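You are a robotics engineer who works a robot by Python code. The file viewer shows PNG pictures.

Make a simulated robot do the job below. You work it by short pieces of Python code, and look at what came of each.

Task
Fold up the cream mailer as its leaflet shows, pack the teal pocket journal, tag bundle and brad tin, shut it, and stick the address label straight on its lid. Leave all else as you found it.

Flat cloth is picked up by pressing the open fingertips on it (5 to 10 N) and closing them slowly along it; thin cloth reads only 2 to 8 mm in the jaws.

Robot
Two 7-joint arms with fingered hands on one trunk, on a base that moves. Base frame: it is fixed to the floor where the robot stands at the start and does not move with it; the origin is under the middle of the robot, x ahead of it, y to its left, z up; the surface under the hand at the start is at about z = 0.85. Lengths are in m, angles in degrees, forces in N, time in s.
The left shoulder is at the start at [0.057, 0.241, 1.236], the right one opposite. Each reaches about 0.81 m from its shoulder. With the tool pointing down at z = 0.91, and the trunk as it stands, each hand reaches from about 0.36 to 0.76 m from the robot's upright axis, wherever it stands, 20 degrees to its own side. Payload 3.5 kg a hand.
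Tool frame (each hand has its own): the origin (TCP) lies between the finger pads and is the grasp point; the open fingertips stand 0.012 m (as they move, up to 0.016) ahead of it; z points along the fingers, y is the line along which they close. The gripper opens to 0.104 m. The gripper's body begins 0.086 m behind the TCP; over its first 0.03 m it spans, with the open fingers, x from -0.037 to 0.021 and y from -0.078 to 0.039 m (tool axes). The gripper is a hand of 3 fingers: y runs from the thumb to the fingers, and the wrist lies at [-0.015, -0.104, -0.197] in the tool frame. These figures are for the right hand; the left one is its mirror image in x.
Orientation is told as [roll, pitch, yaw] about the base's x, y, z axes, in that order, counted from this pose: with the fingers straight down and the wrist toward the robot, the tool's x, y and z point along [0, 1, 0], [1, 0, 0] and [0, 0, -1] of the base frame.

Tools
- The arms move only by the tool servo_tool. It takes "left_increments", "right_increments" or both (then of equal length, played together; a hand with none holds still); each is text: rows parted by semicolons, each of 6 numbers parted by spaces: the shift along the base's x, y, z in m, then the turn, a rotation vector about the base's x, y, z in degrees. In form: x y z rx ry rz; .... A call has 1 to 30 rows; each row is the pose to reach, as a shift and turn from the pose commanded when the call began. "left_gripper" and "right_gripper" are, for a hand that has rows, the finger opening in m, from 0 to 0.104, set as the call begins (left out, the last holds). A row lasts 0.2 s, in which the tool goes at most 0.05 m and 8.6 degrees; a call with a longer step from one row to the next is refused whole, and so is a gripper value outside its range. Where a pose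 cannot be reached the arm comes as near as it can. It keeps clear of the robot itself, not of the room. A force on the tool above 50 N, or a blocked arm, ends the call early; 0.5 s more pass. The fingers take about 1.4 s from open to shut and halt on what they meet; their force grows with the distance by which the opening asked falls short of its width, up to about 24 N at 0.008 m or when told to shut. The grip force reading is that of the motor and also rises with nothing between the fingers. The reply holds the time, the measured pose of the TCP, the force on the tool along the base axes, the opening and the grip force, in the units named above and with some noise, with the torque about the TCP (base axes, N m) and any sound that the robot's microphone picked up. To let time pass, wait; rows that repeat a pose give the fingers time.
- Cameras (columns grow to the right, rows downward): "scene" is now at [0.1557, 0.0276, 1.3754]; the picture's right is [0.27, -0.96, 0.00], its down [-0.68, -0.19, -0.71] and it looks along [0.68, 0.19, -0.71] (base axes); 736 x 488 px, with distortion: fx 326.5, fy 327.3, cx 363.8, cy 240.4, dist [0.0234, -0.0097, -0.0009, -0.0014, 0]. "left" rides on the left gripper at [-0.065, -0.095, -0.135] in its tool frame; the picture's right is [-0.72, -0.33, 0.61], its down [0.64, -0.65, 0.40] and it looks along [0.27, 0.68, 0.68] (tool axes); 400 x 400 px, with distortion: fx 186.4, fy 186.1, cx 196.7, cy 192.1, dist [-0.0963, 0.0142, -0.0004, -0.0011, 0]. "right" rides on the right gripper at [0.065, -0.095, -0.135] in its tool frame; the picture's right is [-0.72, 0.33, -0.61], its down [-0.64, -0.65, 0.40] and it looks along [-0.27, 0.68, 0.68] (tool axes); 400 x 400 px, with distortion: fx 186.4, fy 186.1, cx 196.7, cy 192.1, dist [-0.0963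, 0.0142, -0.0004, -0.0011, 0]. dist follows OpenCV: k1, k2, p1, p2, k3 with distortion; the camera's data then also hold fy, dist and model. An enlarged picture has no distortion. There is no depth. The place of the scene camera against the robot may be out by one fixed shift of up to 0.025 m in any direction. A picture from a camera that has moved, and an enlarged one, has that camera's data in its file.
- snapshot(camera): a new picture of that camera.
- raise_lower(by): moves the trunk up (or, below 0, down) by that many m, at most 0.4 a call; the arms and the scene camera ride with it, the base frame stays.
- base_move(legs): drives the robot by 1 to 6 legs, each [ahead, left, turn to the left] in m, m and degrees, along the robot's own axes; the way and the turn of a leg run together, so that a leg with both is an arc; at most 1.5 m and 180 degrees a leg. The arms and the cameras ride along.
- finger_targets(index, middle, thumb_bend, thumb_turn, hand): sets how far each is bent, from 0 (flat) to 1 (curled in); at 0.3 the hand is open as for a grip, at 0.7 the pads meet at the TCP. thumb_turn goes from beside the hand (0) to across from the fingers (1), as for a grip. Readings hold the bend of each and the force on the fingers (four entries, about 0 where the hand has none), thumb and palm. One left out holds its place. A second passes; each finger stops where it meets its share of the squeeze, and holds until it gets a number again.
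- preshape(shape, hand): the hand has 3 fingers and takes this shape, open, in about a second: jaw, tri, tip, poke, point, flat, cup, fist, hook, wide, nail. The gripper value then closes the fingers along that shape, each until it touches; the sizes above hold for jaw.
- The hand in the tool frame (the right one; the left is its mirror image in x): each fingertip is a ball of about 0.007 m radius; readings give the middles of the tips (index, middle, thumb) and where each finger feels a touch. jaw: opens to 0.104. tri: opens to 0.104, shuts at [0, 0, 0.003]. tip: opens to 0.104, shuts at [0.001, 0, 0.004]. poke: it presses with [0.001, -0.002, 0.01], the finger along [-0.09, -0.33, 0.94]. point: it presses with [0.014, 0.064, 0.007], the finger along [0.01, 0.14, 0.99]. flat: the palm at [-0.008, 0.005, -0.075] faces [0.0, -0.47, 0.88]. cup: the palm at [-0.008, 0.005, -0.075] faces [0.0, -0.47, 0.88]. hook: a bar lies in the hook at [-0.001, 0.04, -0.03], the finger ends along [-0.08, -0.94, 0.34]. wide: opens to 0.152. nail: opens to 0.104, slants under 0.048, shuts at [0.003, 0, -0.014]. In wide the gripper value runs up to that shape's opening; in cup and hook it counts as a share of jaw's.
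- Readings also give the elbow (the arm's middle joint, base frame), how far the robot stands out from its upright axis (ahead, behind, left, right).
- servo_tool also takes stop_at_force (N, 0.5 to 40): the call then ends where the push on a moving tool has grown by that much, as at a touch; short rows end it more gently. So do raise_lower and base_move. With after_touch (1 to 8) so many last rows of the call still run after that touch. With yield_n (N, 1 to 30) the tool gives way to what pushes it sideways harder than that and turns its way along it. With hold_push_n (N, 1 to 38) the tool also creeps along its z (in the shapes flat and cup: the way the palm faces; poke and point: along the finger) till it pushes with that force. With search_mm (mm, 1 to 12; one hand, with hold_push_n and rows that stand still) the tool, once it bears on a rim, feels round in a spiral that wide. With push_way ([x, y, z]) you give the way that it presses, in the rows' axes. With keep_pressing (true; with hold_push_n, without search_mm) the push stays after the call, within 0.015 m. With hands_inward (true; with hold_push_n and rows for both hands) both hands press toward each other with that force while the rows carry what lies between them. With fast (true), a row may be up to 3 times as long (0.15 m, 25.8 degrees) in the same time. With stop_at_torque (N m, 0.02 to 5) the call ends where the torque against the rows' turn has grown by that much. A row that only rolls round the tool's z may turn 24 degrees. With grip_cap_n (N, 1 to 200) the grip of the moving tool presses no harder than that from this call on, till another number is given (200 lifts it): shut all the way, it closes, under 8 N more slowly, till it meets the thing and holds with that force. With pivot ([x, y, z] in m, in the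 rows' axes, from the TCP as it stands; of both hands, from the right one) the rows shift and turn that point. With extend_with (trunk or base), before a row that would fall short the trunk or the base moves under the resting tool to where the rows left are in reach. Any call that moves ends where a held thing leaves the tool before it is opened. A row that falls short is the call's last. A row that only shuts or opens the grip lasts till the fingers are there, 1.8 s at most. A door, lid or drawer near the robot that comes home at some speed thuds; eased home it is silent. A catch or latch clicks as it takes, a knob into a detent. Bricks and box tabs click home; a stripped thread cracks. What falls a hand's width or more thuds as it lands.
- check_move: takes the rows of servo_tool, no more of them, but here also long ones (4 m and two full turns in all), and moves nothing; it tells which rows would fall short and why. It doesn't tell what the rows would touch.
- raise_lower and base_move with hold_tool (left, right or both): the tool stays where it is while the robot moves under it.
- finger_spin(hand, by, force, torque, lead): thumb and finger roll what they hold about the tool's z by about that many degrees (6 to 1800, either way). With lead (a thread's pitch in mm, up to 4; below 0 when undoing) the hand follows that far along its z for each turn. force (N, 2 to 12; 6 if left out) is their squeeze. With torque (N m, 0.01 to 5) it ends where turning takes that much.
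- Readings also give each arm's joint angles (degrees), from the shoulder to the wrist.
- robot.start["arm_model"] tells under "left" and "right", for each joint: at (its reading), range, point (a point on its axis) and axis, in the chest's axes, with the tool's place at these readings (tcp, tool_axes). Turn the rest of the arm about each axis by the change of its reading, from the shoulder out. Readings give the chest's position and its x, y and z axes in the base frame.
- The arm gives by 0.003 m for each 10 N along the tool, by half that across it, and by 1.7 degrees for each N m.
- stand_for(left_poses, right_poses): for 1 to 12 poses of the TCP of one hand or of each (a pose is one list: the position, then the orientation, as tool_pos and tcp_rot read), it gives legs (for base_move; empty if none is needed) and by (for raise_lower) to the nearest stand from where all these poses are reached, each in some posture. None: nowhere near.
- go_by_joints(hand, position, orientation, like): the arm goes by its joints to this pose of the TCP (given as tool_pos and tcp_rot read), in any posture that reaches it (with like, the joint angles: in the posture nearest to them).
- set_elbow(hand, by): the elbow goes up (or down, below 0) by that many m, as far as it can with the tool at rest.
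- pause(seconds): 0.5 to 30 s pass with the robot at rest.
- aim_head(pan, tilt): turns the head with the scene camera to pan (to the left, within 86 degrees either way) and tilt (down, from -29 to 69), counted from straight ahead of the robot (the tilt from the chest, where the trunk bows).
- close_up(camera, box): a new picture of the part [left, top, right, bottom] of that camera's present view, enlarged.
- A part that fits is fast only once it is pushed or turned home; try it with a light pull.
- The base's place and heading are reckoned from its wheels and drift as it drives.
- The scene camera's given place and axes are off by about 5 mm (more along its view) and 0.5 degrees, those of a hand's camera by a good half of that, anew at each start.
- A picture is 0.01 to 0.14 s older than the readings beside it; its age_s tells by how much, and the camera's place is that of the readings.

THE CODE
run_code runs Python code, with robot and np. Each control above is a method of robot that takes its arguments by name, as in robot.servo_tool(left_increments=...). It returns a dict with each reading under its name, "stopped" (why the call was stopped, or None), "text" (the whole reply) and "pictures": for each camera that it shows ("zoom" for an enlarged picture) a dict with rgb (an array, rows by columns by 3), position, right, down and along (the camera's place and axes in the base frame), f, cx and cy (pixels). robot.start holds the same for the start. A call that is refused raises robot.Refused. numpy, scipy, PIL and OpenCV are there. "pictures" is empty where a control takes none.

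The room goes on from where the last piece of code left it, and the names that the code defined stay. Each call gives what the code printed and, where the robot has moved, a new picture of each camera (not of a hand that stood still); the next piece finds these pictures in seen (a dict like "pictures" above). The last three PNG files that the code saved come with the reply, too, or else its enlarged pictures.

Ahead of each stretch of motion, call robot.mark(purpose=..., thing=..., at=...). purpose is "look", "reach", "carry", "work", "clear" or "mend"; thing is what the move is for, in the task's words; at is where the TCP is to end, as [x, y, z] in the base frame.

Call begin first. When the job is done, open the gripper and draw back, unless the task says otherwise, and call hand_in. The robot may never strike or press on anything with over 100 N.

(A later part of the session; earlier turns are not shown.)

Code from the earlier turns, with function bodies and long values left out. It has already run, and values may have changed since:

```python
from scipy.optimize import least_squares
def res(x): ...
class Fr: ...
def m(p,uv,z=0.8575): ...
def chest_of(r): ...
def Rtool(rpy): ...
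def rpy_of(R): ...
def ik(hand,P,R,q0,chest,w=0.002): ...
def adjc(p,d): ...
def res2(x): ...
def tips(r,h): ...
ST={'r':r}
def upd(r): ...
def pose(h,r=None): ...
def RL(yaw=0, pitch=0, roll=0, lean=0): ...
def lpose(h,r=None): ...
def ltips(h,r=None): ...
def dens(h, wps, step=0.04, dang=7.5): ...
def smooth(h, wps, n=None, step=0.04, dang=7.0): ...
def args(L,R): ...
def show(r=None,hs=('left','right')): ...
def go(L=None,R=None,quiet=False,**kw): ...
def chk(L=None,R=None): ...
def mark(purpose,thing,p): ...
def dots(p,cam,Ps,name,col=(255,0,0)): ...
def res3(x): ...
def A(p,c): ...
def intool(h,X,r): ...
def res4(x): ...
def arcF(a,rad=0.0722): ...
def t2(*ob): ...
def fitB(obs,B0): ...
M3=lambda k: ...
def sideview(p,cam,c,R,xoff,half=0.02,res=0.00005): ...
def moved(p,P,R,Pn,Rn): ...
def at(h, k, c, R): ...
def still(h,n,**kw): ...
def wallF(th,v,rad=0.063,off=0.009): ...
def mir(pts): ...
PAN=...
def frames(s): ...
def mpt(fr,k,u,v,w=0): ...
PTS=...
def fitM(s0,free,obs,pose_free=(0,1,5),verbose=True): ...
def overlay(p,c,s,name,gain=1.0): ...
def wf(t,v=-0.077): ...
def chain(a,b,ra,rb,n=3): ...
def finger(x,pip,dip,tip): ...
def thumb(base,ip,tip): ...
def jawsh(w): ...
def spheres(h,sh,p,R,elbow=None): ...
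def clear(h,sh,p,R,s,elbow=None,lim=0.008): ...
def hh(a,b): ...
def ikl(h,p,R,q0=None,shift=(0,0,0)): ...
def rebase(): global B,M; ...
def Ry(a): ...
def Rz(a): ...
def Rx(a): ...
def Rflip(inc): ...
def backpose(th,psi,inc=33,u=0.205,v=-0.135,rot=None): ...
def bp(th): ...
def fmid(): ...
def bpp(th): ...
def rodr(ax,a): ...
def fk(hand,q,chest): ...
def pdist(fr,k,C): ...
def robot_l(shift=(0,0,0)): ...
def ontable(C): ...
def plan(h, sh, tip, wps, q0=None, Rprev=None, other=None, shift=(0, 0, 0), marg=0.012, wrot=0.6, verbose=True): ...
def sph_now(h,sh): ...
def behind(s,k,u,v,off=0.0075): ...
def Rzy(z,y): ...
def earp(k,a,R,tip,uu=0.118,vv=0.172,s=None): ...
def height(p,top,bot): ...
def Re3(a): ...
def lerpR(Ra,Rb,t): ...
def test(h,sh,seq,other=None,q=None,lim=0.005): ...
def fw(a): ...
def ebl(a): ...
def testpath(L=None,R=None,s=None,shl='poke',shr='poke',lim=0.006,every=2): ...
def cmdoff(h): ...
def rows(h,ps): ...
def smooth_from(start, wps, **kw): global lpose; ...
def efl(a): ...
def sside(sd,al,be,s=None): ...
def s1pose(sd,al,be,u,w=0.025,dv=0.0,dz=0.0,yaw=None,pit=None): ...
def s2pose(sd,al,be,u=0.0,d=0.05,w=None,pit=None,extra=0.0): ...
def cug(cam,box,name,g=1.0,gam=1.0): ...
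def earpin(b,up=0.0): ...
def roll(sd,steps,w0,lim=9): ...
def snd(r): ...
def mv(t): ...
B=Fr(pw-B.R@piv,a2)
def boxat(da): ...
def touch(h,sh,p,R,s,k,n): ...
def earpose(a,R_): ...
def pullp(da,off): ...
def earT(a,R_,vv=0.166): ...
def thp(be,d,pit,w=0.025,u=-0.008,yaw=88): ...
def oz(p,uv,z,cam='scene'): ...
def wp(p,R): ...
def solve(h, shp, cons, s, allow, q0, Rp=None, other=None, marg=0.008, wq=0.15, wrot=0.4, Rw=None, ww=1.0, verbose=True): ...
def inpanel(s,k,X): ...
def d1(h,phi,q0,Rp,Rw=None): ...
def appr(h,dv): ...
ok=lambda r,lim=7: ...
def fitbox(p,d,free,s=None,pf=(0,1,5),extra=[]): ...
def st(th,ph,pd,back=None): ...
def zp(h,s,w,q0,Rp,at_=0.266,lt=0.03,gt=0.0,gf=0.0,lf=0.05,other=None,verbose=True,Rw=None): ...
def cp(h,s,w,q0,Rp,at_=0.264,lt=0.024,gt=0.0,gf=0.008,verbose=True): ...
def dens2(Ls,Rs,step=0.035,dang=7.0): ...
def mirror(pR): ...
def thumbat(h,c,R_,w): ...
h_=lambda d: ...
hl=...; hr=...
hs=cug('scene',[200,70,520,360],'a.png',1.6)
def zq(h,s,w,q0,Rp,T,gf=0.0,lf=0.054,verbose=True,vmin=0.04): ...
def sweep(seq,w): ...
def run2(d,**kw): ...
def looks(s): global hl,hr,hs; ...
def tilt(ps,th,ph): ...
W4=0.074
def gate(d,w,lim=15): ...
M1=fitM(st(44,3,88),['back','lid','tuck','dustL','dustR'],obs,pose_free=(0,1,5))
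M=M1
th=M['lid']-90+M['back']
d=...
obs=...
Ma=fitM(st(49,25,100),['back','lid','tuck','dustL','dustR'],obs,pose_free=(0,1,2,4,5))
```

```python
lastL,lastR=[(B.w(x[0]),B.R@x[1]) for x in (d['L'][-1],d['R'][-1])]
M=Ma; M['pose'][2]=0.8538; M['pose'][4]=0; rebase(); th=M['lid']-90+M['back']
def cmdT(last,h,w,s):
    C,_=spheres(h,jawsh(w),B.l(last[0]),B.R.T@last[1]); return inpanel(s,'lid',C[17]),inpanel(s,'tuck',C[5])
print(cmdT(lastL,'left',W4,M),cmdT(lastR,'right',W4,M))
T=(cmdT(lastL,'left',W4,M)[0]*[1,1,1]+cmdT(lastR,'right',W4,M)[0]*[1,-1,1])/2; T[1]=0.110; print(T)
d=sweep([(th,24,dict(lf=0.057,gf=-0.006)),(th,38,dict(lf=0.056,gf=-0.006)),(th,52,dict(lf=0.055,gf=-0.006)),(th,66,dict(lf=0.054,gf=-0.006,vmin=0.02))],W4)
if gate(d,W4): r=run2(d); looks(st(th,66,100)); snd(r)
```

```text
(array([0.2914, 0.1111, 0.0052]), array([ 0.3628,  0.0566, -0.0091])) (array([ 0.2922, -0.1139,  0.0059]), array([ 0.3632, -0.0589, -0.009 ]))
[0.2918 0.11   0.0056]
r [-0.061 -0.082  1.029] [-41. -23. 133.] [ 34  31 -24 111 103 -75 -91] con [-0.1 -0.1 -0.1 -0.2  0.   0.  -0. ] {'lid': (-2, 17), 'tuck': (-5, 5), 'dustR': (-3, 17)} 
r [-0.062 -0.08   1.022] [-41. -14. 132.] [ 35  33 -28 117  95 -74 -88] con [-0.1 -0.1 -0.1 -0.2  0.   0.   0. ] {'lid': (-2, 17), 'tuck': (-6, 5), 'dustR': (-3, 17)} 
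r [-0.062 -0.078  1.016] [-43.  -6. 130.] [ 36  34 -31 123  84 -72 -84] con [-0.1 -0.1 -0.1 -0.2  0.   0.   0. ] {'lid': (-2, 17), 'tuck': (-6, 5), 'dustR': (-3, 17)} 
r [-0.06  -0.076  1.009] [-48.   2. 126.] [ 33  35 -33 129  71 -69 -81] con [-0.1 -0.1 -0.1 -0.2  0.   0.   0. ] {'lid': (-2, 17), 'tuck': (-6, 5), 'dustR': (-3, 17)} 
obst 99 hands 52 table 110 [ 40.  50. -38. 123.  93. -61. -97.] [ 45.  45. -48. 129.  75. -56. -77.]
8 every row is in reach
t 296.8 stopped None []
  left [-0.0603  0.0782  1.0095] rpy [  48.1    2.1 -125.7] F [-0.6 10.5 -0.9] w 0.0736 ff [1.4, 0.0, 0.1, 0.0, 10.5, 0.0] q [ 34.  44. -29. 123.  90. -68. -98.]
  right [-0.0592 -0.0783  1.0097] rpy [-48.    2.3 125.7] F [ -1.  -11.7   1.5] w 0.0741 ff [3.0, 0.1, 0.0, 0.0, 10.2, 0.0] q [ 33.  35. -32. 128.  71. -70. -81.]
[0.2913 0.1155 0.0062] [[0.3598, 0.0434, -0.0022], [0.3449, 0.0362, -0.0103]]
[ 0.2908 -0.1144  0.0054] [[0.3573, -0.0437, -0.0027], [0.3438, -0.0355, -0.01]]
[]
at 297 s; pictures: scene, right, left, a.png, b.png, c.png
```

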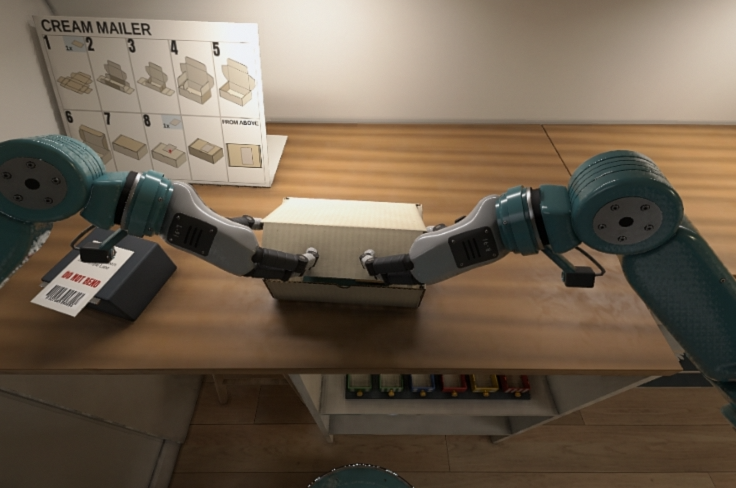

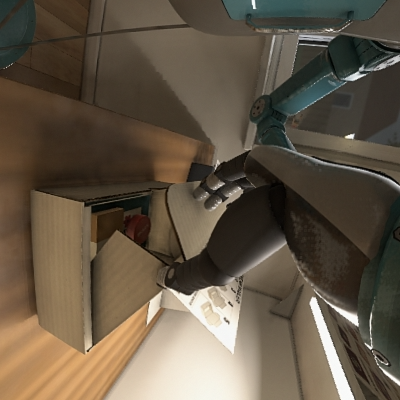

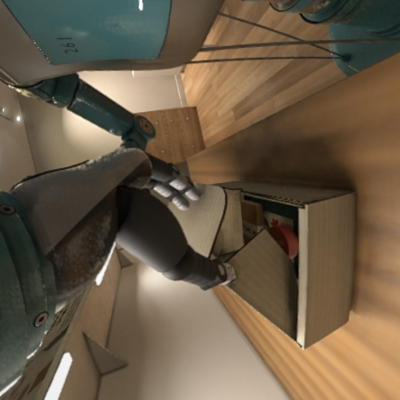

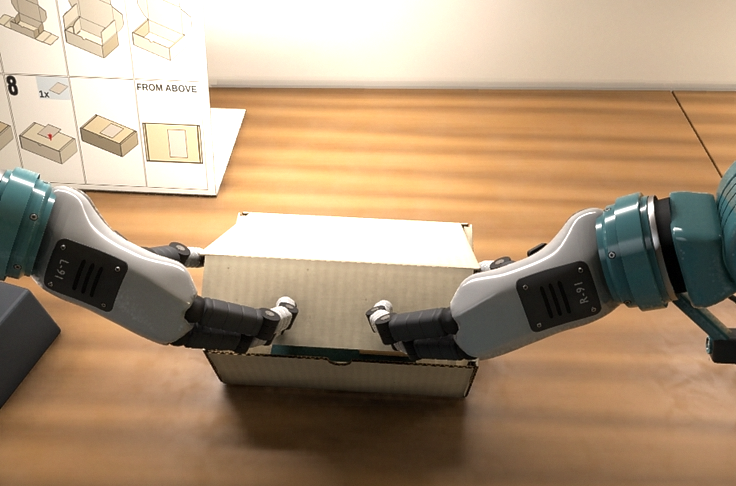

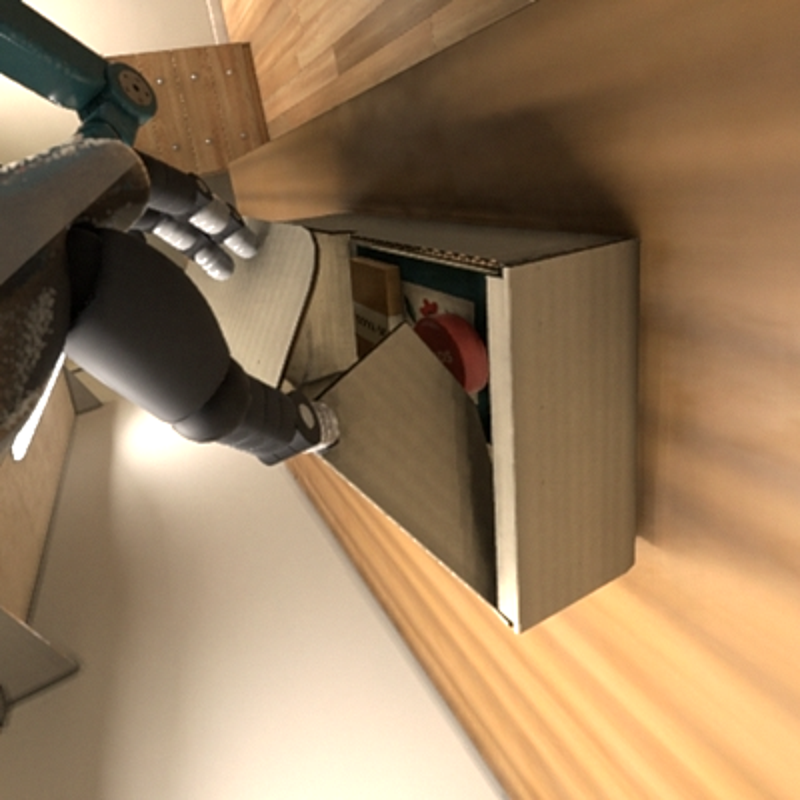

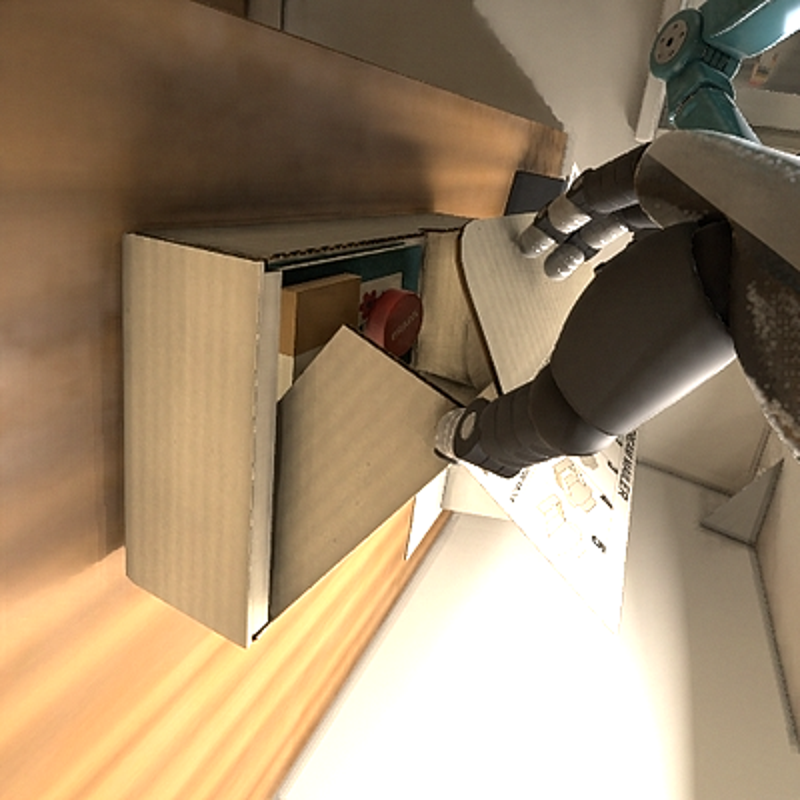

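```python
PTS.update(gFL=('sideL',-0.080,0.1205,-0.002),gBL=('sideL',0.080,0.1205,-0.002),gFR=('sideR',-0.080,-0.1205,-0.002),gBR=('sideR',0.080,-0.1205,-0.002))
obs=[(hs,'scene',{'wFL':(203,351),'wFR':(477,365),'nL':(329,360),'nR':(353,361),'wBR':(473,224),'lTL':(203,254),'lTR':(480,269)}),(hl,'left',h_({'Ld1':(405,321),'wFL':(511,267),'wBL':(521,633),'gFL':(638,238),'gBL':(634,567),'tL':(303,226)})),(hr,'right',h_({'Rd1':(345,324),'tR':(470,221),'wFR':(262,263),'wBR':(246,647),'gFR':(124,235),'gBR':(127,576)}))]
Ma=fitM(st(54,58,100),['back','lid','tuck','dustL','dustR'],obs,pose_free=(0,1,2,4,5)); print('theta rel',Ma['lid']-90+Ma['back'])
for h in ('left','right'): print(inpanel(Ma,'lid',ltips(h)[2]),inpanel(Ma,'tuck',ltips(h)[:2]).round(4).tolist())
overlay(hl,'left',Ma,'b.png',1.5); overlay(hr,'right',Ma,'c.png',1.5)
```

```text
pose [ 0.0192 -0.0002  0.858   0.     -5.0707  0.0091] {'back': 89.0, 'lid': 53.2, 'tuck': 60.3, 'dustL': 102.8, 'dustR': 94.8} res [ 3. -0.  1. -0. -0. -2.  0. -2. -3. -0. -2.  2.  1. -0. -0.  3. -1.  1. -0.  0.  0.  0.  0.  0. -1.  3. -0. -1. -1. -1. -5. -2.  1. -5. -4. -2.  0.
 -2.]
theta rel 52.239547323609564
[0.2956 0.1157 0.0058] [[0.3598, 0.0437, -0.0069], [0.3448, 0.0365, -0.0148]]
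[ 0.295  -0.1141  0.0051] [[0.3573, -0.0435, -0.0074], [0.3437, -0.0352, -0.0145]]
at 297 s; pictures: b.png, c.png
```

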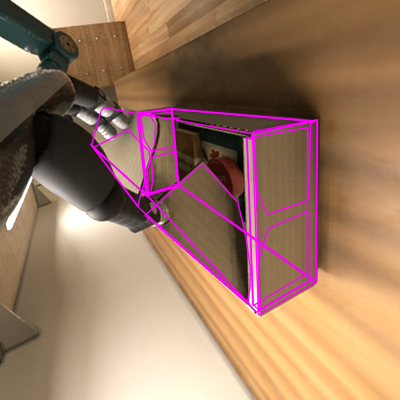

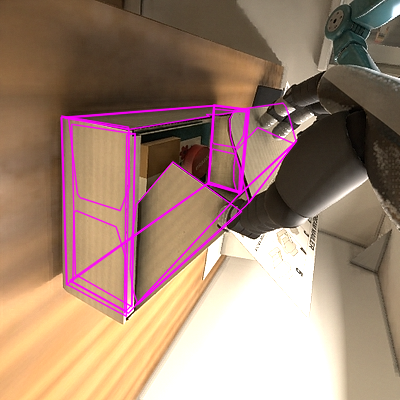

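```python
lastL,lastR=[(B.w(x[0]),B.R@x[1]) for x in (d['L'][-1],d['R'][-1])]
M=Ma; rebase(); Mt=dict(M); e0=mpt(frames(Mt),'base',-0.08,0,-0.002); print(e0)
def tilt(ps,th,ph,du=0.0):
    s=dict(Mt,lid=th+90-Mt['back'],tuck=ph); s['pose']=np.array([0,0,0,0,-ps,0.0])
    e=mpt(frames(s),'base',-0.08,0,-0.002); s['pose'][[0,2]]=np.array([e0[0]+du,e0[2]])-e[[0,2]]; return s
print(cmdT(lastL,'left',W4,M),cmdT(lastR,'right',W4,M))
T=(cmdT(lastL,'left',W4,M)[0]*[1,1,1]+cmdT(lastR,'right',W4,M)[0]*[1,-1,1])/2; T[1]=0.110; print(T)
def zr(s,w,q0,Rp,T,roll,gf=-0.005,lf=0.05):
    # right hand: thumb at T (lid frame), nearer fingertip on the tuck, given roll
    Rk,tk=frames(s)['tuck']; tgt=mpt(frames(s),'lid',T[0],-T[1],T[2]); e=rpy_of(Rp)
    def mk(x):
        R_=RL(x[0],x[1],roll); p=tgt-R_@np.array([0,-(w/2+0.0075),0.003]); C,rad=spheres('right',jawsh(w),p,R_); f=(C[[5,11]]-tk)@Rk; return p,R_,f
    def res(x):
        f=mk(x)[2]; k=np.exp((f[:,2]-f[:,2].max())/0.001); m=(f*k[:,None]).sum(0)/k.sum(); return [(f[:,2].max()+0.0095+gf)*1000,(m[0]-0.305-lf)*1000]
    x=least_squares(res,[e[2],e[1]]).x; p,R_,f=mk(x); q,er,_,el=ikl('right',p,R_,q0)
    print(np.round(p,3),np.round(rpy_of(R_)),np.round(q).astype(int),np.round(f,3).tolist(),clear('right',jawsh(w),p,R_,dict(s,dustL=120,dustR=120),el,0.003)); return p,R_,q
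def sweep2(seq,w):
    q=np.array(ST['r']['right_joint angles']); R_=lpose('right')[1]; Rs=[]
    for s,roll,kw in seq: p,R_,q=zr(s,w,q,R_,T,roll,**kw); Rs.append((p,R_))
    return dens2([mirror(x) for x in Rs],Rs,step=0.015,dang=6)
d=sweep2([(tilt(4,52.5,67),-44,dict(lf=0.053,gf=-0.004)),(tilt(2.5,53,77),-39,dict(lf=0.053,gf=-0.004)),(tilt(0.5,53.5,88),-34,dict(lf=0.052,gf=-0.004))],W4); gate(d,W4)
d2=sweep2([(tilt(0,57,102),-30,dict(lf=0.048,gf=-0.004)),(tilt(0,64,102),-32,dict(lf=0.044,gf=-0.004)),(tilt(0,72,102),-34,dict(lf=0.034,gf=-0.004))],W4); gate(d2,W4)
```

```text
[-0.0795  0.      0.8489]
(array([0.296 , 0.1105, 0.0055]), array([ 0.359 ,  0.0411, -0.0087])) (array([ 0.296 , -0.11  ,  0.0055]), array([ 0.359 , -0.0405, -0.0087]))
[0.296  0.11   0.0055]
[-0.074 -0.074  1.004] [-44.   7. 123.] [ 44  38 -45 129  66 -68 -69] [[0.358, -0.038, -0.005], [0.344, -0.03, -0.009]] {'lid': (-3, 16), 'tuck': (-4, 5), 'dustR': (-5, 17)}
[-0.07  -0.075  0.997] [-39.  15. 123.] [ 59  39 -60 127  64 -69 -61] [[0.364, -0.041, -0.005], [0.35, -0.032, -0.006]] {'lid': (-4, 16), 'tuck': (-4, 5), 'dustR': (-5, 17)}
[-0.065 -0.076  0.99 ] [-34.  21. 123.] [ 72  37 -73 124  65 -70 -54] [[0.369, -0.045, -0.009], [0.357, -0.034, -0.005]] {'lid': (-5, 16), 'tuck': (-4, 11), 'dustR': (-5, 17)}
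obst 134 hands 41 table 111 [ 72.  47. -72. 123.  76. -66. -71.] [ 76.  38. -78. 124.  66. -67. -52.]
[-0.062 -0.073  0.98 ] [-30.  25. 115.] [ 72  31 -75 122  59 -78 -41] [[0.364, -0.04, -0.015], [0.353, -0.031, -0.006]] {'lid': (-7, 16), 'tuck': (-4, 11), 'dustR': (-5, 17)}
[-0.068 -0.072  0.964] [-32.  24. 111.] [ 77  32 -84 123  54 -72 -32] [[0.359, -0.037, -0.016], [0.349, -0.029, -0.006]] {'lid': (-8, 16), 'tuck': (-4, 11), 'dustR': (-5, 17)}
[-0.072 -0.069  0.949] [-34.  19. 106.] [ 72  34 -84 125  47 -68 -27] [[0.349, -0.032, -0.018], [0.339, -0.025, -0.005]] {'front': (0, 5), 'lid': (-7, 16), 'tuck': (-4, 11), 'dustR': (-5, 17)}
obst 135 hands 7 table 71 [ 69.  45. -79. 126.  56. -62. -44.] [ 73.  34. -85. 125.  47. -67. -26.]
at 297 s; pictures: none, as the robot has not moved
```

```python
for ro in (-50,-60):
    print(ro)
    d=sweep2([(tilt(4,52.5,67),(ro-48)/2,dict(lf=0.052,gf=-0.004)),(tilt(2.5,53,77),ro,dict(lf=0.051,gf=-0.004)),(tilt(0.5,53.5,88),ro,dict(lf=0.05,gf=-0.004)),(tilt(0,57,102),ro,dict(lf=0.048,gf=-0.004)),(tilt(0,64,102),ro,dict(lf=0.045,gf=-0.004)),(tilt(0,70,102),ro,dict(lf=0.039,gf=-0.004))],W4); gate(d,W4)
    print(robot.check_move(**args(d['L'],d['R']))['text'].split('\n')[0][:300])
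print(clear('right',jawsh(W4),B.l(lastR[0]),B.R.T@lastR[1],dict(M,dustR=120),None,0.003))
```

```text
-50
[-0.074 -0.073  1.005] [-49.   7. 122.] [ 38  38 -41 131  62 -65 -73] [[0.357, -0.037, -0.005], [0.343, -0.03, -0.01]] {'lid': (-2, 17), 'tuck': (-4, 5), 'dustR': (-5, 17)}
[-0.068 -0.072  1.   ] [-50.  11. 119.] [ 42  39 -48 132  54 -64 -66] [[0.357, -0.036, -0.005], [0.342, -0.028, -0.008]] {'lid': (-2, 16), 'tuck': (-4, 5), 'dustR': (-5, 17)}
[-0.062 -0.073  0.992] [-50.  17. 117.] [ 49  39 -57 132  47 -66 -60] [[0.361, -0.037, -0.005], [0.346, -0.029, -0.006]] {'lid': (-2, 16), 'tuck': (-4, 5), 'dustR': (-5, 17)}
[-0.062 -0.073  0.978] [-50.  26. 113.] [ 58  36 -71 132  36 -72 -49] [[0.366, -0.04, -0.01], [0.353, -0.03, -0.005]] {'lid': (-3, 16), 'tuck': (-4, 11), 'dustR': (-5, 17)}
[-0.067 -0.072  0.962] [-50.  27. 110.] [ 61  36 -78 132  30 -72 -41] [[0.363, -0.038, -0.012], [0.35, -0.029, -0.006]] {'lid': (-5, 16), 'tuck': (-4, 11), 'dustR': (-5, 17)}
[-0.071 -0.071  0.95 ] [-50.  24. 106.] [ 59  36 -80 132  26 -71 -36] [[0.357, -0.035, -0.014], [0.344, -0.027, -0.005]] {'front': (-4, 5), 'lid': (-6, 16), 'tuck': (-4, 11), 'dustR': (-5, 17)}
obst 134 hands 17 table 68 [ 51.  47. -68. 133.  37. -61. -55.] [ 61.  36. -82. 132.  26. -70. -34.]
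every row is in reach
-60
[-0.074 -0.074  1.005] [-54.   6. 122.] [ 32  38 -38 132  61 -62 -79] [[0.357, -0.037, -0.005], [0.343, -0.03, -0.012]] {'lid': (-2, 17), 'tuck': (-4, 5), 'dustR': (-5, 17)}
[-0.069 -0.073  1.   ] [-60.  10. 119.] [ 30  39 -41 134  50 -57 -78] [[0.356, -0.035, -0.005], [0.341, -0.029, -0.011]] {'lid': (-2, 17), 'tuck': (-4, 5), 'dustR': (-5, 17)}
[-0.061 -0.072  0.994] [-60.  14. 115.] [ 32  37 -45 135  40 -60 -72] [[0.356, -0.034, -0.005], [0.341, -0.027, -0.008]] {'lid': (-2, 17), 'tuck': (-4, 5), 'dustR': (-5, 17)}
[-0.061 -0.073  0.978] [-60.  26. 111.] [ 38  35 -57 135  25 -70 -65] [[0.365, -0.038, -0.007], [0.35, -0.029, -0.006]] {'lid': (-2, 17), 'tuck': (-4, 11), 'dustR': (-5, 17)}
[-0.067 -0.073  0.961] [-60.  27. 108.] [ 39  35 -63 135  18 -70 -59] [[0.364, -0.038, -0.009], [0.35, -0.029, -0.006]] {'lid': (-3, 16), 'tuck': (-4, 11), 'dustR': (-5, 17)}
[-0.07  -0.071  0.949] [-60.  25. 105.] [ 38  35 -65 134  13 -69 -54] [[0.358, -0.035, -0.011], [0.344, -0.027, -0.005]] {'front': (-6, 5), 'lid': (-4, 16), 'tuck': (-4, 11), 'dustR': (-5, 17)}
obst 123 hands 22 table 67 [ 33.  47. -55. 135.  29. -56. -68.] [ 43.  36. -71. 134.  13. -67. -48.]
every row is in reach
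{'lid': (-2, 17), 'tuck': (-1, 5), 'dustR': (-5, 17)}
at 297 s; pictures: scene
```

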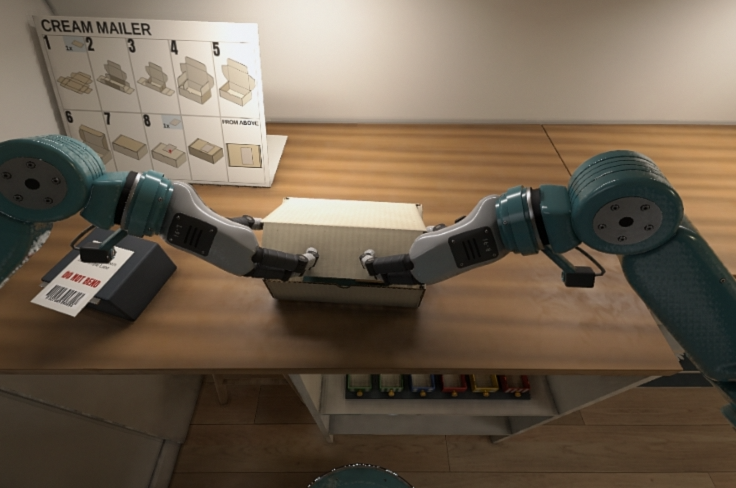

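```python
def zr(s,w,q0,Rp,T,roll,gf=-0.001,lf=0.05):
    Rk,tk=frames(s)['tuck']; tgt=mpt(frames(s),'lid',T[0],-T[1],T[2]); e=rpy_of(Rp)
    def mk(x):
        R_=RL(x[0],x[1],roll); p=tgt-R_@np.array([0,-(w/2+0.0075),0.003]); C,rad=spheres('right',jawsh(w),p,R_); f=(C[[5,11]]-tk)@Rk; return p,R_,f
    def res(x):
        f=mk(x)[2]; return [(f[:,2].max()+0.0095+gf)*1000,(f[0,0]-0.305-lf)*1000]
    x=least_squares(res,[e[2],e[1]]).x; p,R_,f=mk(x); q,er,_,el=ikl('right',p,R_,q0)
    print(np.round(p,3),np.round(rpy_of(R_)),np.round(q).astype(int),np.round(f,3).tolist(),clear('right',jawsh(w),p,R_,dict(s,dustL=120,dustR=120),el,0.003)); return p,R_,q
d=sweep2([(tilt(4.2,52.5,67),-49,dict(lf=0.053)),(tilt(3,53,75),-50,dict(lf=0.052)),(tilt(1.8,53,83),-51,dict(lf=0.051)),(tilt(0.5,53.5,91),-52,dict(lf=0.05))],W4)
if gate(d,W4): r=run2(d); looks(tilt(0.5,53.5,91)); snd(r)
```

```text
[-0.076 -0.074  1.006] [-49.   5. 124.] [ 38  38 -40 130  66 -64 -76] [[0.358, -0.039, -0.008], [0.344, -0.031, -0.013]] {'lid': (-2, 17), 'tuck': (-1, 5), 'dustR': (-5, 17)}
[-0.071 -0.073  1.001] [-50.   9. 121.] [ 41  40 -46 132  59 -62 -70] [[0.357, -0.037, -0.008], [0.342, -0.029, -0.012]] {'lid': (-2, 17), 'tuck': (-1, 5), 'dustR': (-5, 17)}
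[-0.066 -0.072  0.999] [-51.  11. 118.] [ 44  40 -51 132  52 -62 -64] [[0.356, -0.035, -0.008], [0.341, -0.028, -0.01]] {'lid': (-2, 17), 'tuck': (-1, 5), 'dustR': (-5, 17)}
[-0.06  -0.071  0.995] [-52.  14. 114.] [ 46  39 -56 133  45 -63 -58] [[0.355, -0.034, -0.009], [0.34, -0.026, -0.008]] {'lid': (-2, 17), 'tuck': (-1, 11), 'dustR': (-5, 17)}
obst 133 hands 33 table 120 [ 41.  49. -46. 130.  63. -57. -78.] [ 46.  39. -56. 133.  45. -63. -58.]
4 every row is in reach
t 298.1 stopped None []
  left [-0.0591  0.0729  0.9933] rpy [  52.2   14.  -114.4] F [ 0.2 10.6  0.1] w 0.0748 ff [0.2, 3.0, 0.0, 0.1, 10.0, 0.0] q [ 33.  42. -35. 130.  62. -65. -84.]
  right [-0.0599 -0.0731  0.9951] rpy [-51.9  14.1 114.6] F [ -0.9 -10.8   0.5] w 0.0744 ff [0.1, 1.4, 0.0, 0.0, 9.9, 0.1] q [ 34.  30. -40. 133.  44. -74. -71.]
[0.2938 0.1117 0.0042] [[0.3547, 0.0364, -0.0046], [0.3401, 0.0286, -0.0063]]
[ 0.2959 -0.1119  0.0047] [[0.3536, -0.0373, -0.0076], [0.3392, -0.0279, -0.008]]
[]
at 298 s; pictures: scene, right, left, a.png, b.png, c.png
```

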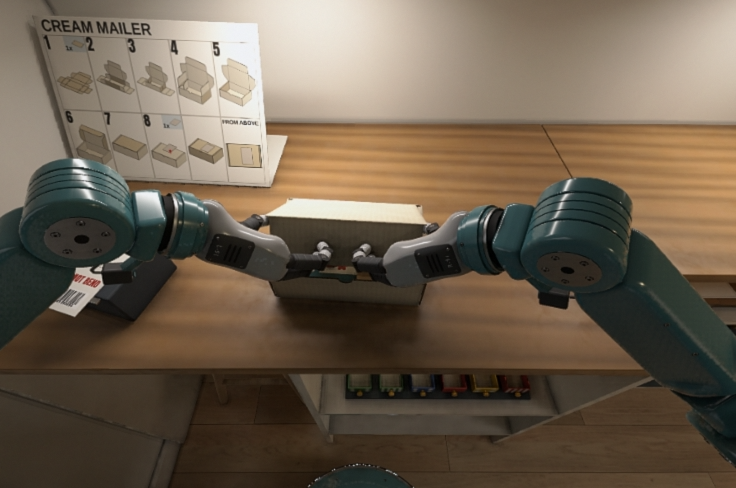

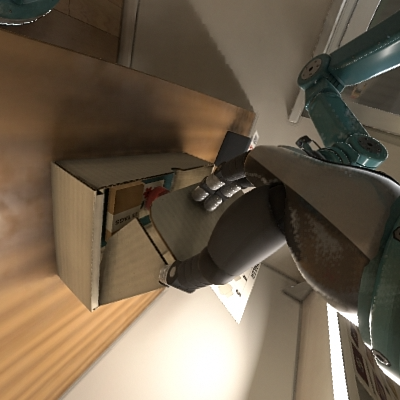

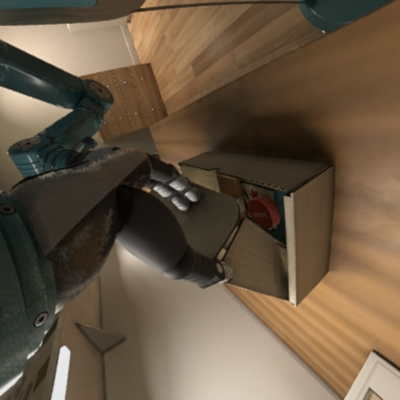

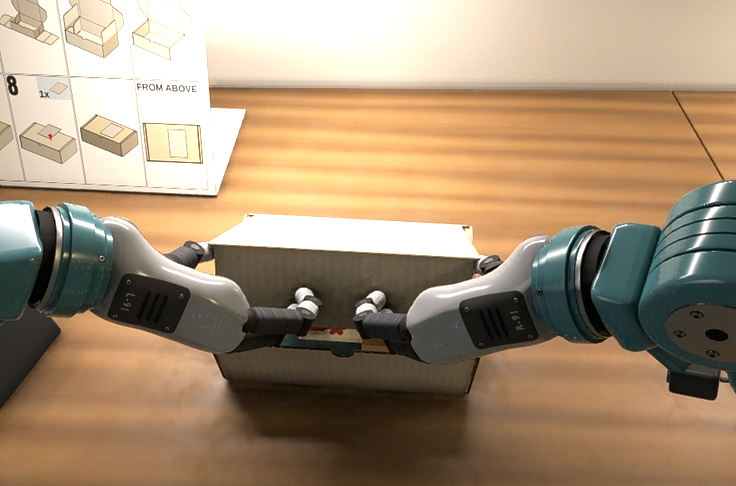

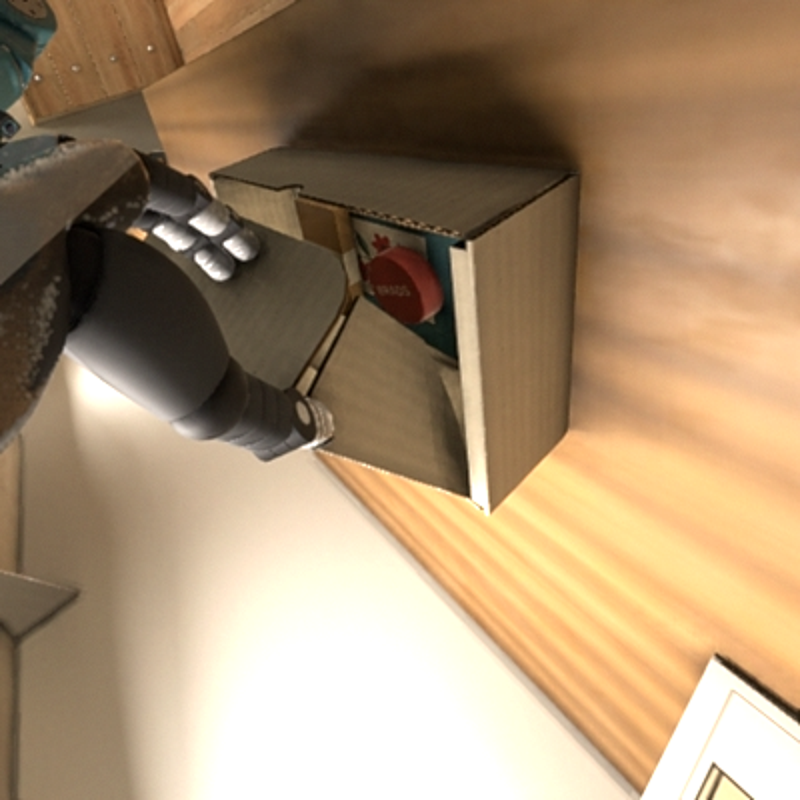

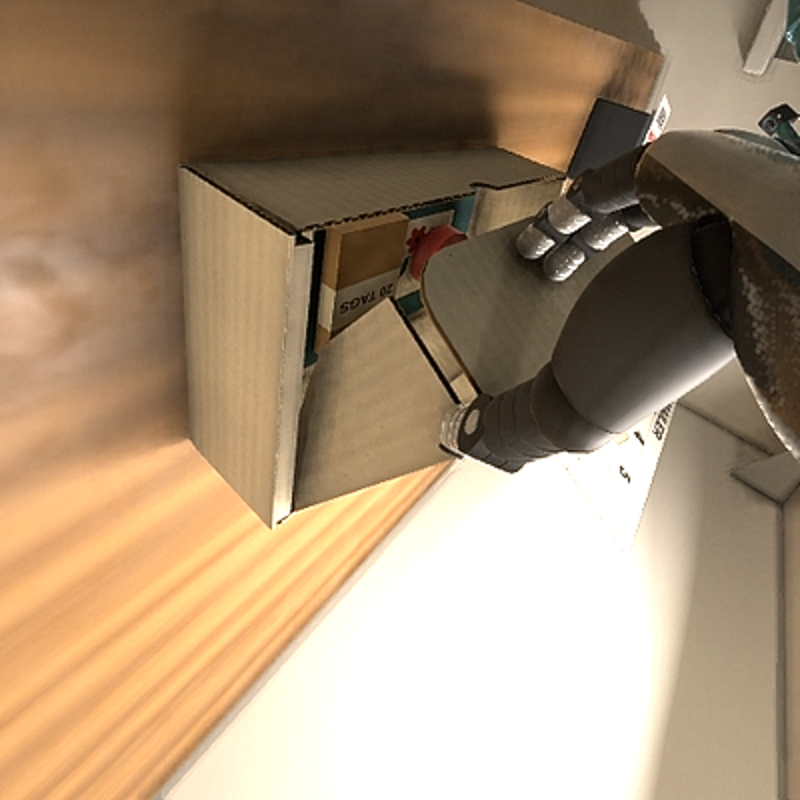

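```python
obs=[(hs,'scene',{'wBR':(473,226),'lTL':(213,245),'lTR':(478,259),'gFL':(223,379),'gFR':(469,393)}),(hl,'left',h_({'Ld1':(360,296),'wFL':(471,241),'wBL':(489,515),'gFL':(579,173),'gBL':(569,428),'tL':(330,253),'wFR':(209,173)})),(hr,'right',h_({'Rd1':(390,297),'tR':(434,254),'wFR':(291,237),'wBR':(271,527),'gFR':(179,167),'gBR':(189,436)}))]
Ma=fitM(tilt(0.5,53.5,88),['back','lid','tuck','dustL','dustR','front'],obs,pose_free=(0,1,2,4,5)); print('theta rel',Ma['lid']-90+Ma['back'])
for h in ('left','right'): print(inpanel(Ma,'lid',ltips(h)[2]),inpanel(Ma,'tuck',ltips(h)[:2]).round(4).tolist())
overlay(hl,'left',Ma,'b.png',1.5); overlay(hr,'right',Ma,'c.png',1.5)
print('tuck tip in base',inpanel(Ma,'base',mpt(frames(Ma),'tuck',0.371,0,-0.002)),'front top inner',inpanel(Ma,'base',mpt(frames(Ma),'front',-0.1508,0.05,0)))
```

```text
pose [ 0.0026 -0.0024  0.853   0.      0.3379 -0.2569] {'back': 89.0, 'lid': 55.2, 'tuck': 88.0, 'dustL': 112.6, 'dustR': 105.7, 'front': 88.5} res [-2. -0. -3.  0.  3. -0.  3.  0. -1.  0.  0.  2. -1.  1.  1. -0. -1. -0. -0.  2.  1.  1. -1.  2. -0. -0.  0. -3. -1. -0.  0. -3. -2. -1.  1.  0.]
theta rel 54.233305115203194
[0.2966 0.1139 0.0068] [[0.3574, 0.0384, -0.0044], [0.3429, 0.0306, -0.0068]]
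[ 0.2978 -0.1096  0.0067] [[0.3562, -0.0352, -0.0071], [0.3418, -0.0258, -0.0083]]
tuck tip in base [-0.0851 -0.      0.1098] front top inner [-0.0799  0.05    0.0708]
at 298 s; pictures: b.png, c.png
```

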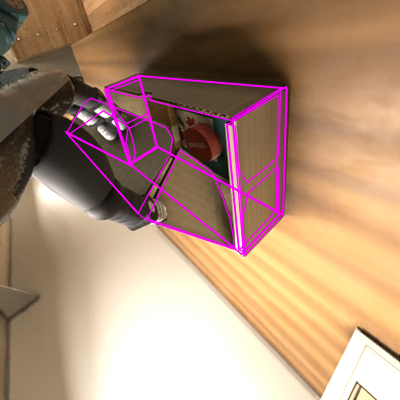

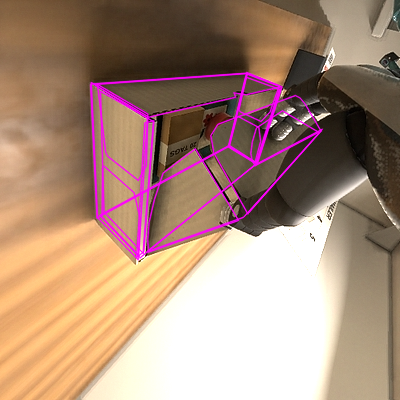

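```python
lastL,lastR=[(B.w(x[0]),B.R@x[1]) for x in (d['L'][-1],d['R'][-1])]
M=Ma; M['pose'][4]=0; M['pose'][1]=-0.001; rebase(); Mt=dict(M); e0=mpt(frames(Mt),'base',-0.08,0,-0.002)
a_,b_=cmdT(lastL,'left',W4,M),cmdT(lastR,'right',W4,M); print(a_,b_)
T=(a_[0]+b_[0]*[1,-1,1])/2; T[1]=0.1105; print(T)
d=sweep2([(tilt(0,55.5,94,0.001),-53,dict(lf=0.05,gf=-0.003)),(tilt(0,58,100,0.002),-55,dict(lf=0.049,gf=-0.003)),(tilt(0,61,104,0.002),-57,dict(lf=0.048,gf=-0.003))],W4)
s=tilt(0,61,104); print(inpanel(s,'base',mpt(frames(s),'tuck',0.371,0,-0.002)))
if gate(d,W4,10): r=run2(d); looks(tilt(0,61,104,0.002)); snd(r)
```

```text
(array([0.2982, 0.1108, 0.0074]), array([ 0.3571,  0.0345, -0.0082])) (array([ 0.2974, -0.1092,  0.0068]), array([ 0.3569, -0.0332, -0.0079]))
[0.2978 0.1105 0.0071]
[-0.061 -0.071  0.991] [-53.  16. 110.] [ 39  34 -50 134  37 -70 -59] [[0.355, -0.033, -0.008], [0.34, -0.026, -0.006]] {'lid': (0, 17), 'tuck': (-3, 11), 'dustR': (-4, 17)}
[-0.061 -0.07   0.984] [-55.  17. 108.] [ 42  36 -57 134  30 -69 -53] [[0.354, -0.032, -0.01], [0.339, -0.025, -0.006]] {'lid': (0, 17), 'tuck': (-3, 11), 'dustR': (-4, 17)}
[-0.063 -0.07   0.976] [-57.  19. 105.] [ 43  36 -62 135  23 -68 -49] [[0.353, -0.031, -0.011], [0.338, -0.025, -0.006]] {'lid': (0, 16), 'tuck': (-3, 11), 'dustR': (-4, 17)}
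[-0.0716  0.      0.0827]
obst 144 hands 20 table 98 [ 34.  45. -47. 134.  40. -59. -69.] [ 43.  36. -62. 135.  23. -68. -49.]
3 every row is in reach
t 299.4 stopped None []
  left [-0.0624  0.0713  0.9763] rpy [  56.8   18.8 -105.8] F [-0.5  8.  -0.3] w 0.0723 ff [0.1, 3.9, 0.1, 0.2, 7.0, 0.0] q [ 27.  40. -38. 134.  42. -64. -77.]
  right [-0.0617 -0.0727  0.9757] rpy [-57.1  18.6 105.5] F [ 0.  -7.6  0.4] w 0.0719 ff [0.1, 2.5, 0.0, 0.0, 6.7, 0.1] q [ 28.  28. -46. 135.  24. -74. -65.]
[0.297  0.1099 0.0049] [[0.353, 0.0329, -0.0102], [0.3382, 0.0266, -0.0062]]
[ 0.2972 -0.1113  0.0053] [[0.3537, -0.0342, -0.0093], [0.3382, -0.027, -0.005]]
[]
at 299 s; pictures: scene, right, left, a.png, b.png, c.png
```

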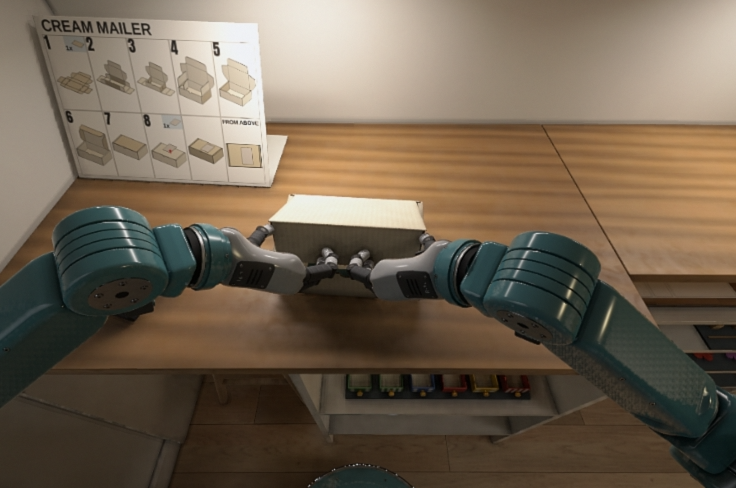

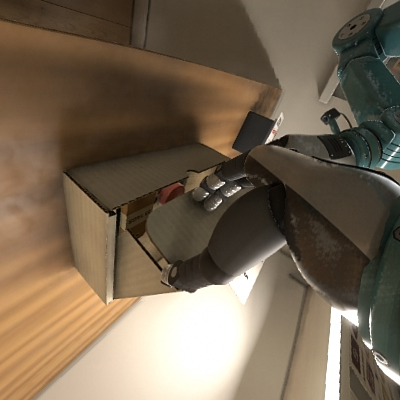

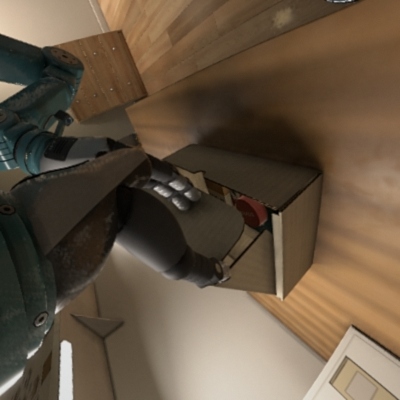

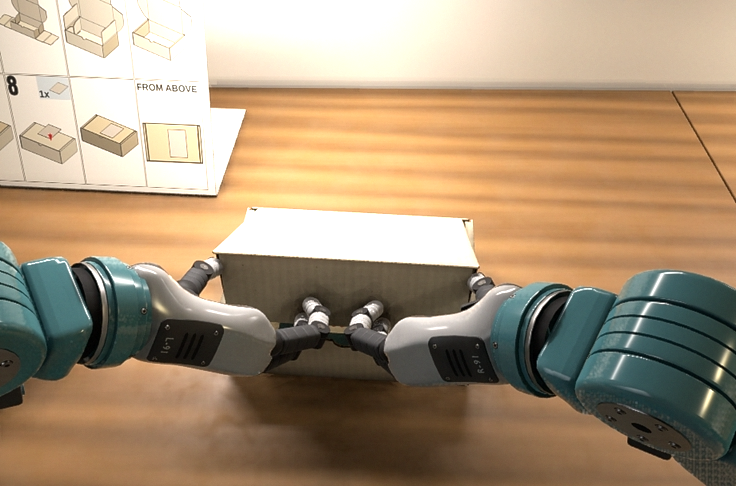

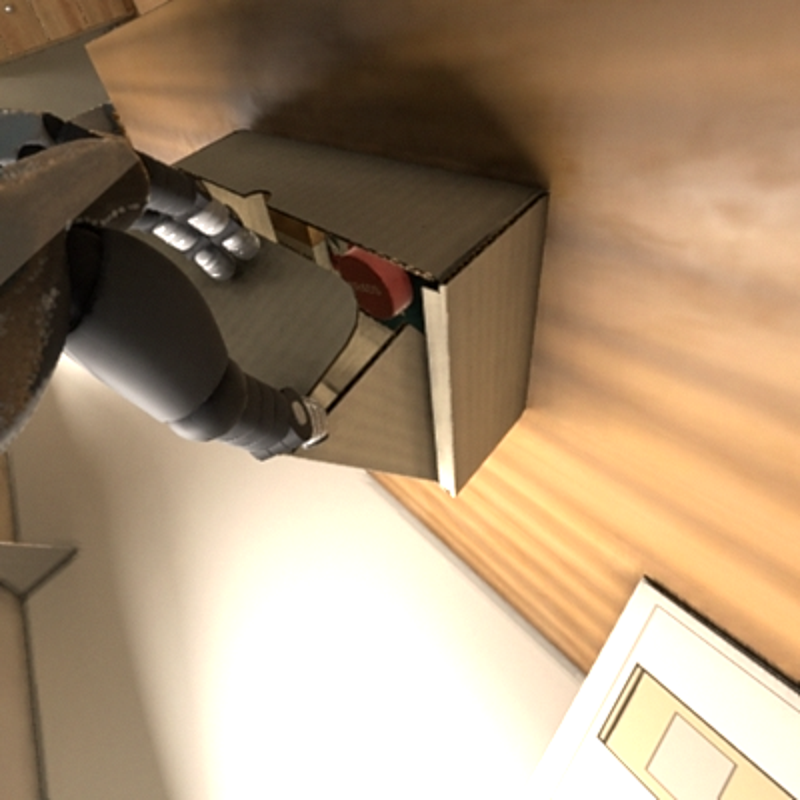

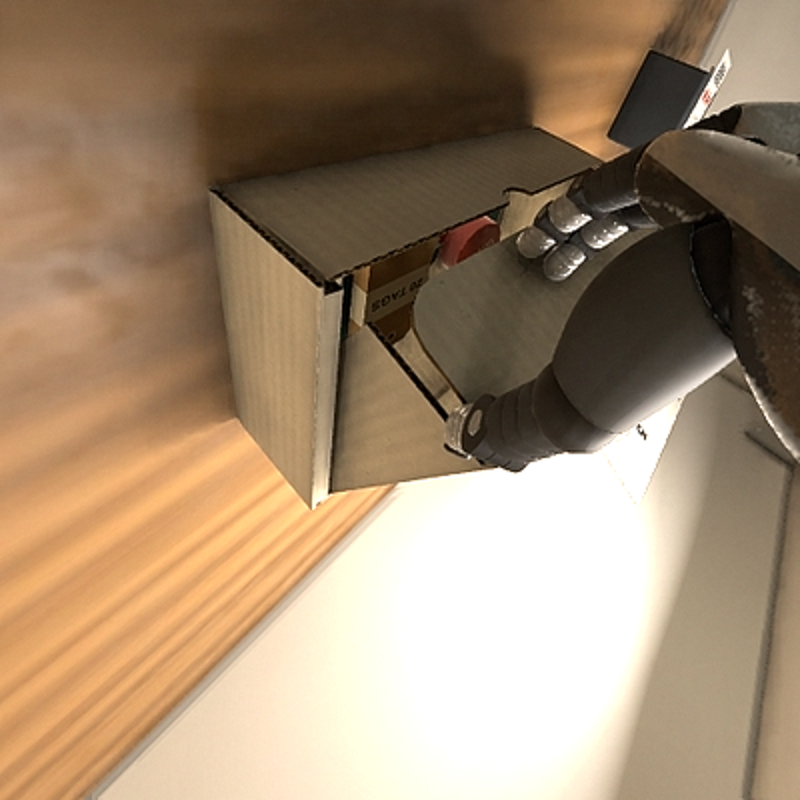

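```python
import inspect
print({k:v for k,v in PTS.items()}); print({k:v[1:] for k,v in PAN.items() if k in('lid','tuck','dustL','front','back','base')})
hs=cug('scene',[200,70,520,360],'a.png',1.6); hl=cug('left',[100,100,400,400],'b.png',1.5); hr=cug('right',[0,100,300,400],'c.png',1.5)
print(hs['rgb'].shape,hl['rgb'].shape)
```

```text
{'Lif': ('inL', -0.0728, 0.2703), 'Lib': ('inL', 0.0728, 0.2703), 'Rif': ('inR', -0.0728, -0.2703), 'Rib': ('inR', 0.0728, -0.2703), 'Lsf': ('sideL', -0.08, 0.1935), 'Lsb': ('sideL', 0.08, 0.1935), 'Rsf': ('sideR', -0.08, -0.1935), 'Rsb': ('sideR', 0.08, -0.1935), 'LSb': ('base', 0.0415, 0.1139), 'LSf': ('base', -0.0415, 0.1139), 'RSb': ('base', 0.0415, -0.1139), 'RSf': ('base', -0.0415, -0.1139), 'cFL': ('base', -0.0805, 0.1178), 'cFR': ('base', -0.0805, -0.1178), 'cBL': ('base', 0.0805, 0.1178), 'cBR': ('base', 0.0805, -0.1178), 'nL': ('front', -0.1508, 0.011), 'nR': ('front', -0.1508, -0.011), 'fL': ('front', -0.1508, 0.1175), 'fR': ('front', -0.1508, -0.1175), 'eL1': ('eFL', -0.145, 0.167), 'eL2': ('eFL', -0.133, 0.1912), 'eL3': ('eFL', -0.085, 0.1912), 'eR1': ('eFR', -0.145, -0.167), 'eR2': ('eFR', -0.133, -0.1912), 'eR3': ('eFR', -0.085, -0.1912), 'bL1': ('eBL', 0.145, 0.167), 'bL2': ('eBL', 0.133, 0.1912), 'bL3': ('eBL', 0.085, 0.1912), 'bR1': ('eBR', 0.145, -0.167), 'bR2': ('eBR', 0.133, -0.1912), 'bR3': ('eBR', 0.085, -0.1912), 'kL': ('back', 0.151, 0.1175), 'kR': ('back', 0.151, -0.1175), 'Ld1': ('dustL', 0.276, 0.1728), 'Ld2': ('dustL', 0.218, 0.1728), 'Rd1': ('dustR', 0.276, -0.1728), 'Rd2': ('dustR', 0.218, -0.1728), 'lTL': ('lid', 0.305, 0.11), 'lTR': ('lid', 0.305, -0.11), 'tL': ('tuck', 0.371, 0.087), 'tR': ('tuck', 0.371, -0.087), 'wFL': ('sideL', -0.08, 0.1935, -0.002), 'wFR': ('sideR', -0.08, -0.1935, -0.002), 'wBL':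 ('sideL', 0.08, 0.1935, -0.002), 'wBR': ('sideR', 0.08, -0.1935, -0.002), 'gFL': ('sideL', -0.08, 0.1205, -0.002), 'gBL': ('sideL', 0.08, 0.1205, -0.002), 'gFR': ('sideR', -0.08, -0.1205, -0.002), 'gBR': ('sideR', 0.08, -0.1205, -0.002)}
{'base': (None, None, [(-0.079, -0.1205), (-0.079, 0.1205), (0.079, 0.1205), (0.079, -0.1205)]), 'front': ((-0.079, 0), (0, 1, 0), [(-0.079, 0.1175), (-0.1508, 0.1175), (-0.1508, 0.011), (-0.14, 0), (-0.1508, -0.011), (-0.1508, -0.1175), (-0.079, -0.1175)]), 'back': ((0.079, 0), (0, -1, 0), [(0.079, 0.1175), (0.152, 0.1175), (0.152, -0.1175), (0.079, -0.1175)]), 'lid': ((0.152, 0), (0, -1, 0), [(0.152, 0.11), (0.305, 0.11), (0.305, -0.11), (0.152, -0.11)]), 'tuck': ((0.305, 0), (0, -1, 0), [(0.305, 0.1045), (0.353, 0.1045), (0.365, 0.099), (0.371, 0.087), (0.371, -0.087), (0.365, -0.099), (0.353, -0.1045), (0.305, -0.1045)]), 'dustL': ((0, 0.11), (1, 0, 0), [(0.153, 0.11), (0.157, 0.122), (0.168, 0.137), (0.19, 0.155), (0.218, 0.1728), (0.276, 0.1728), (0.298, 0.11)])}
(486, 736, 3) (400, 400, 3)
at 299 s; pictures: a.png, b.png, c.png
```

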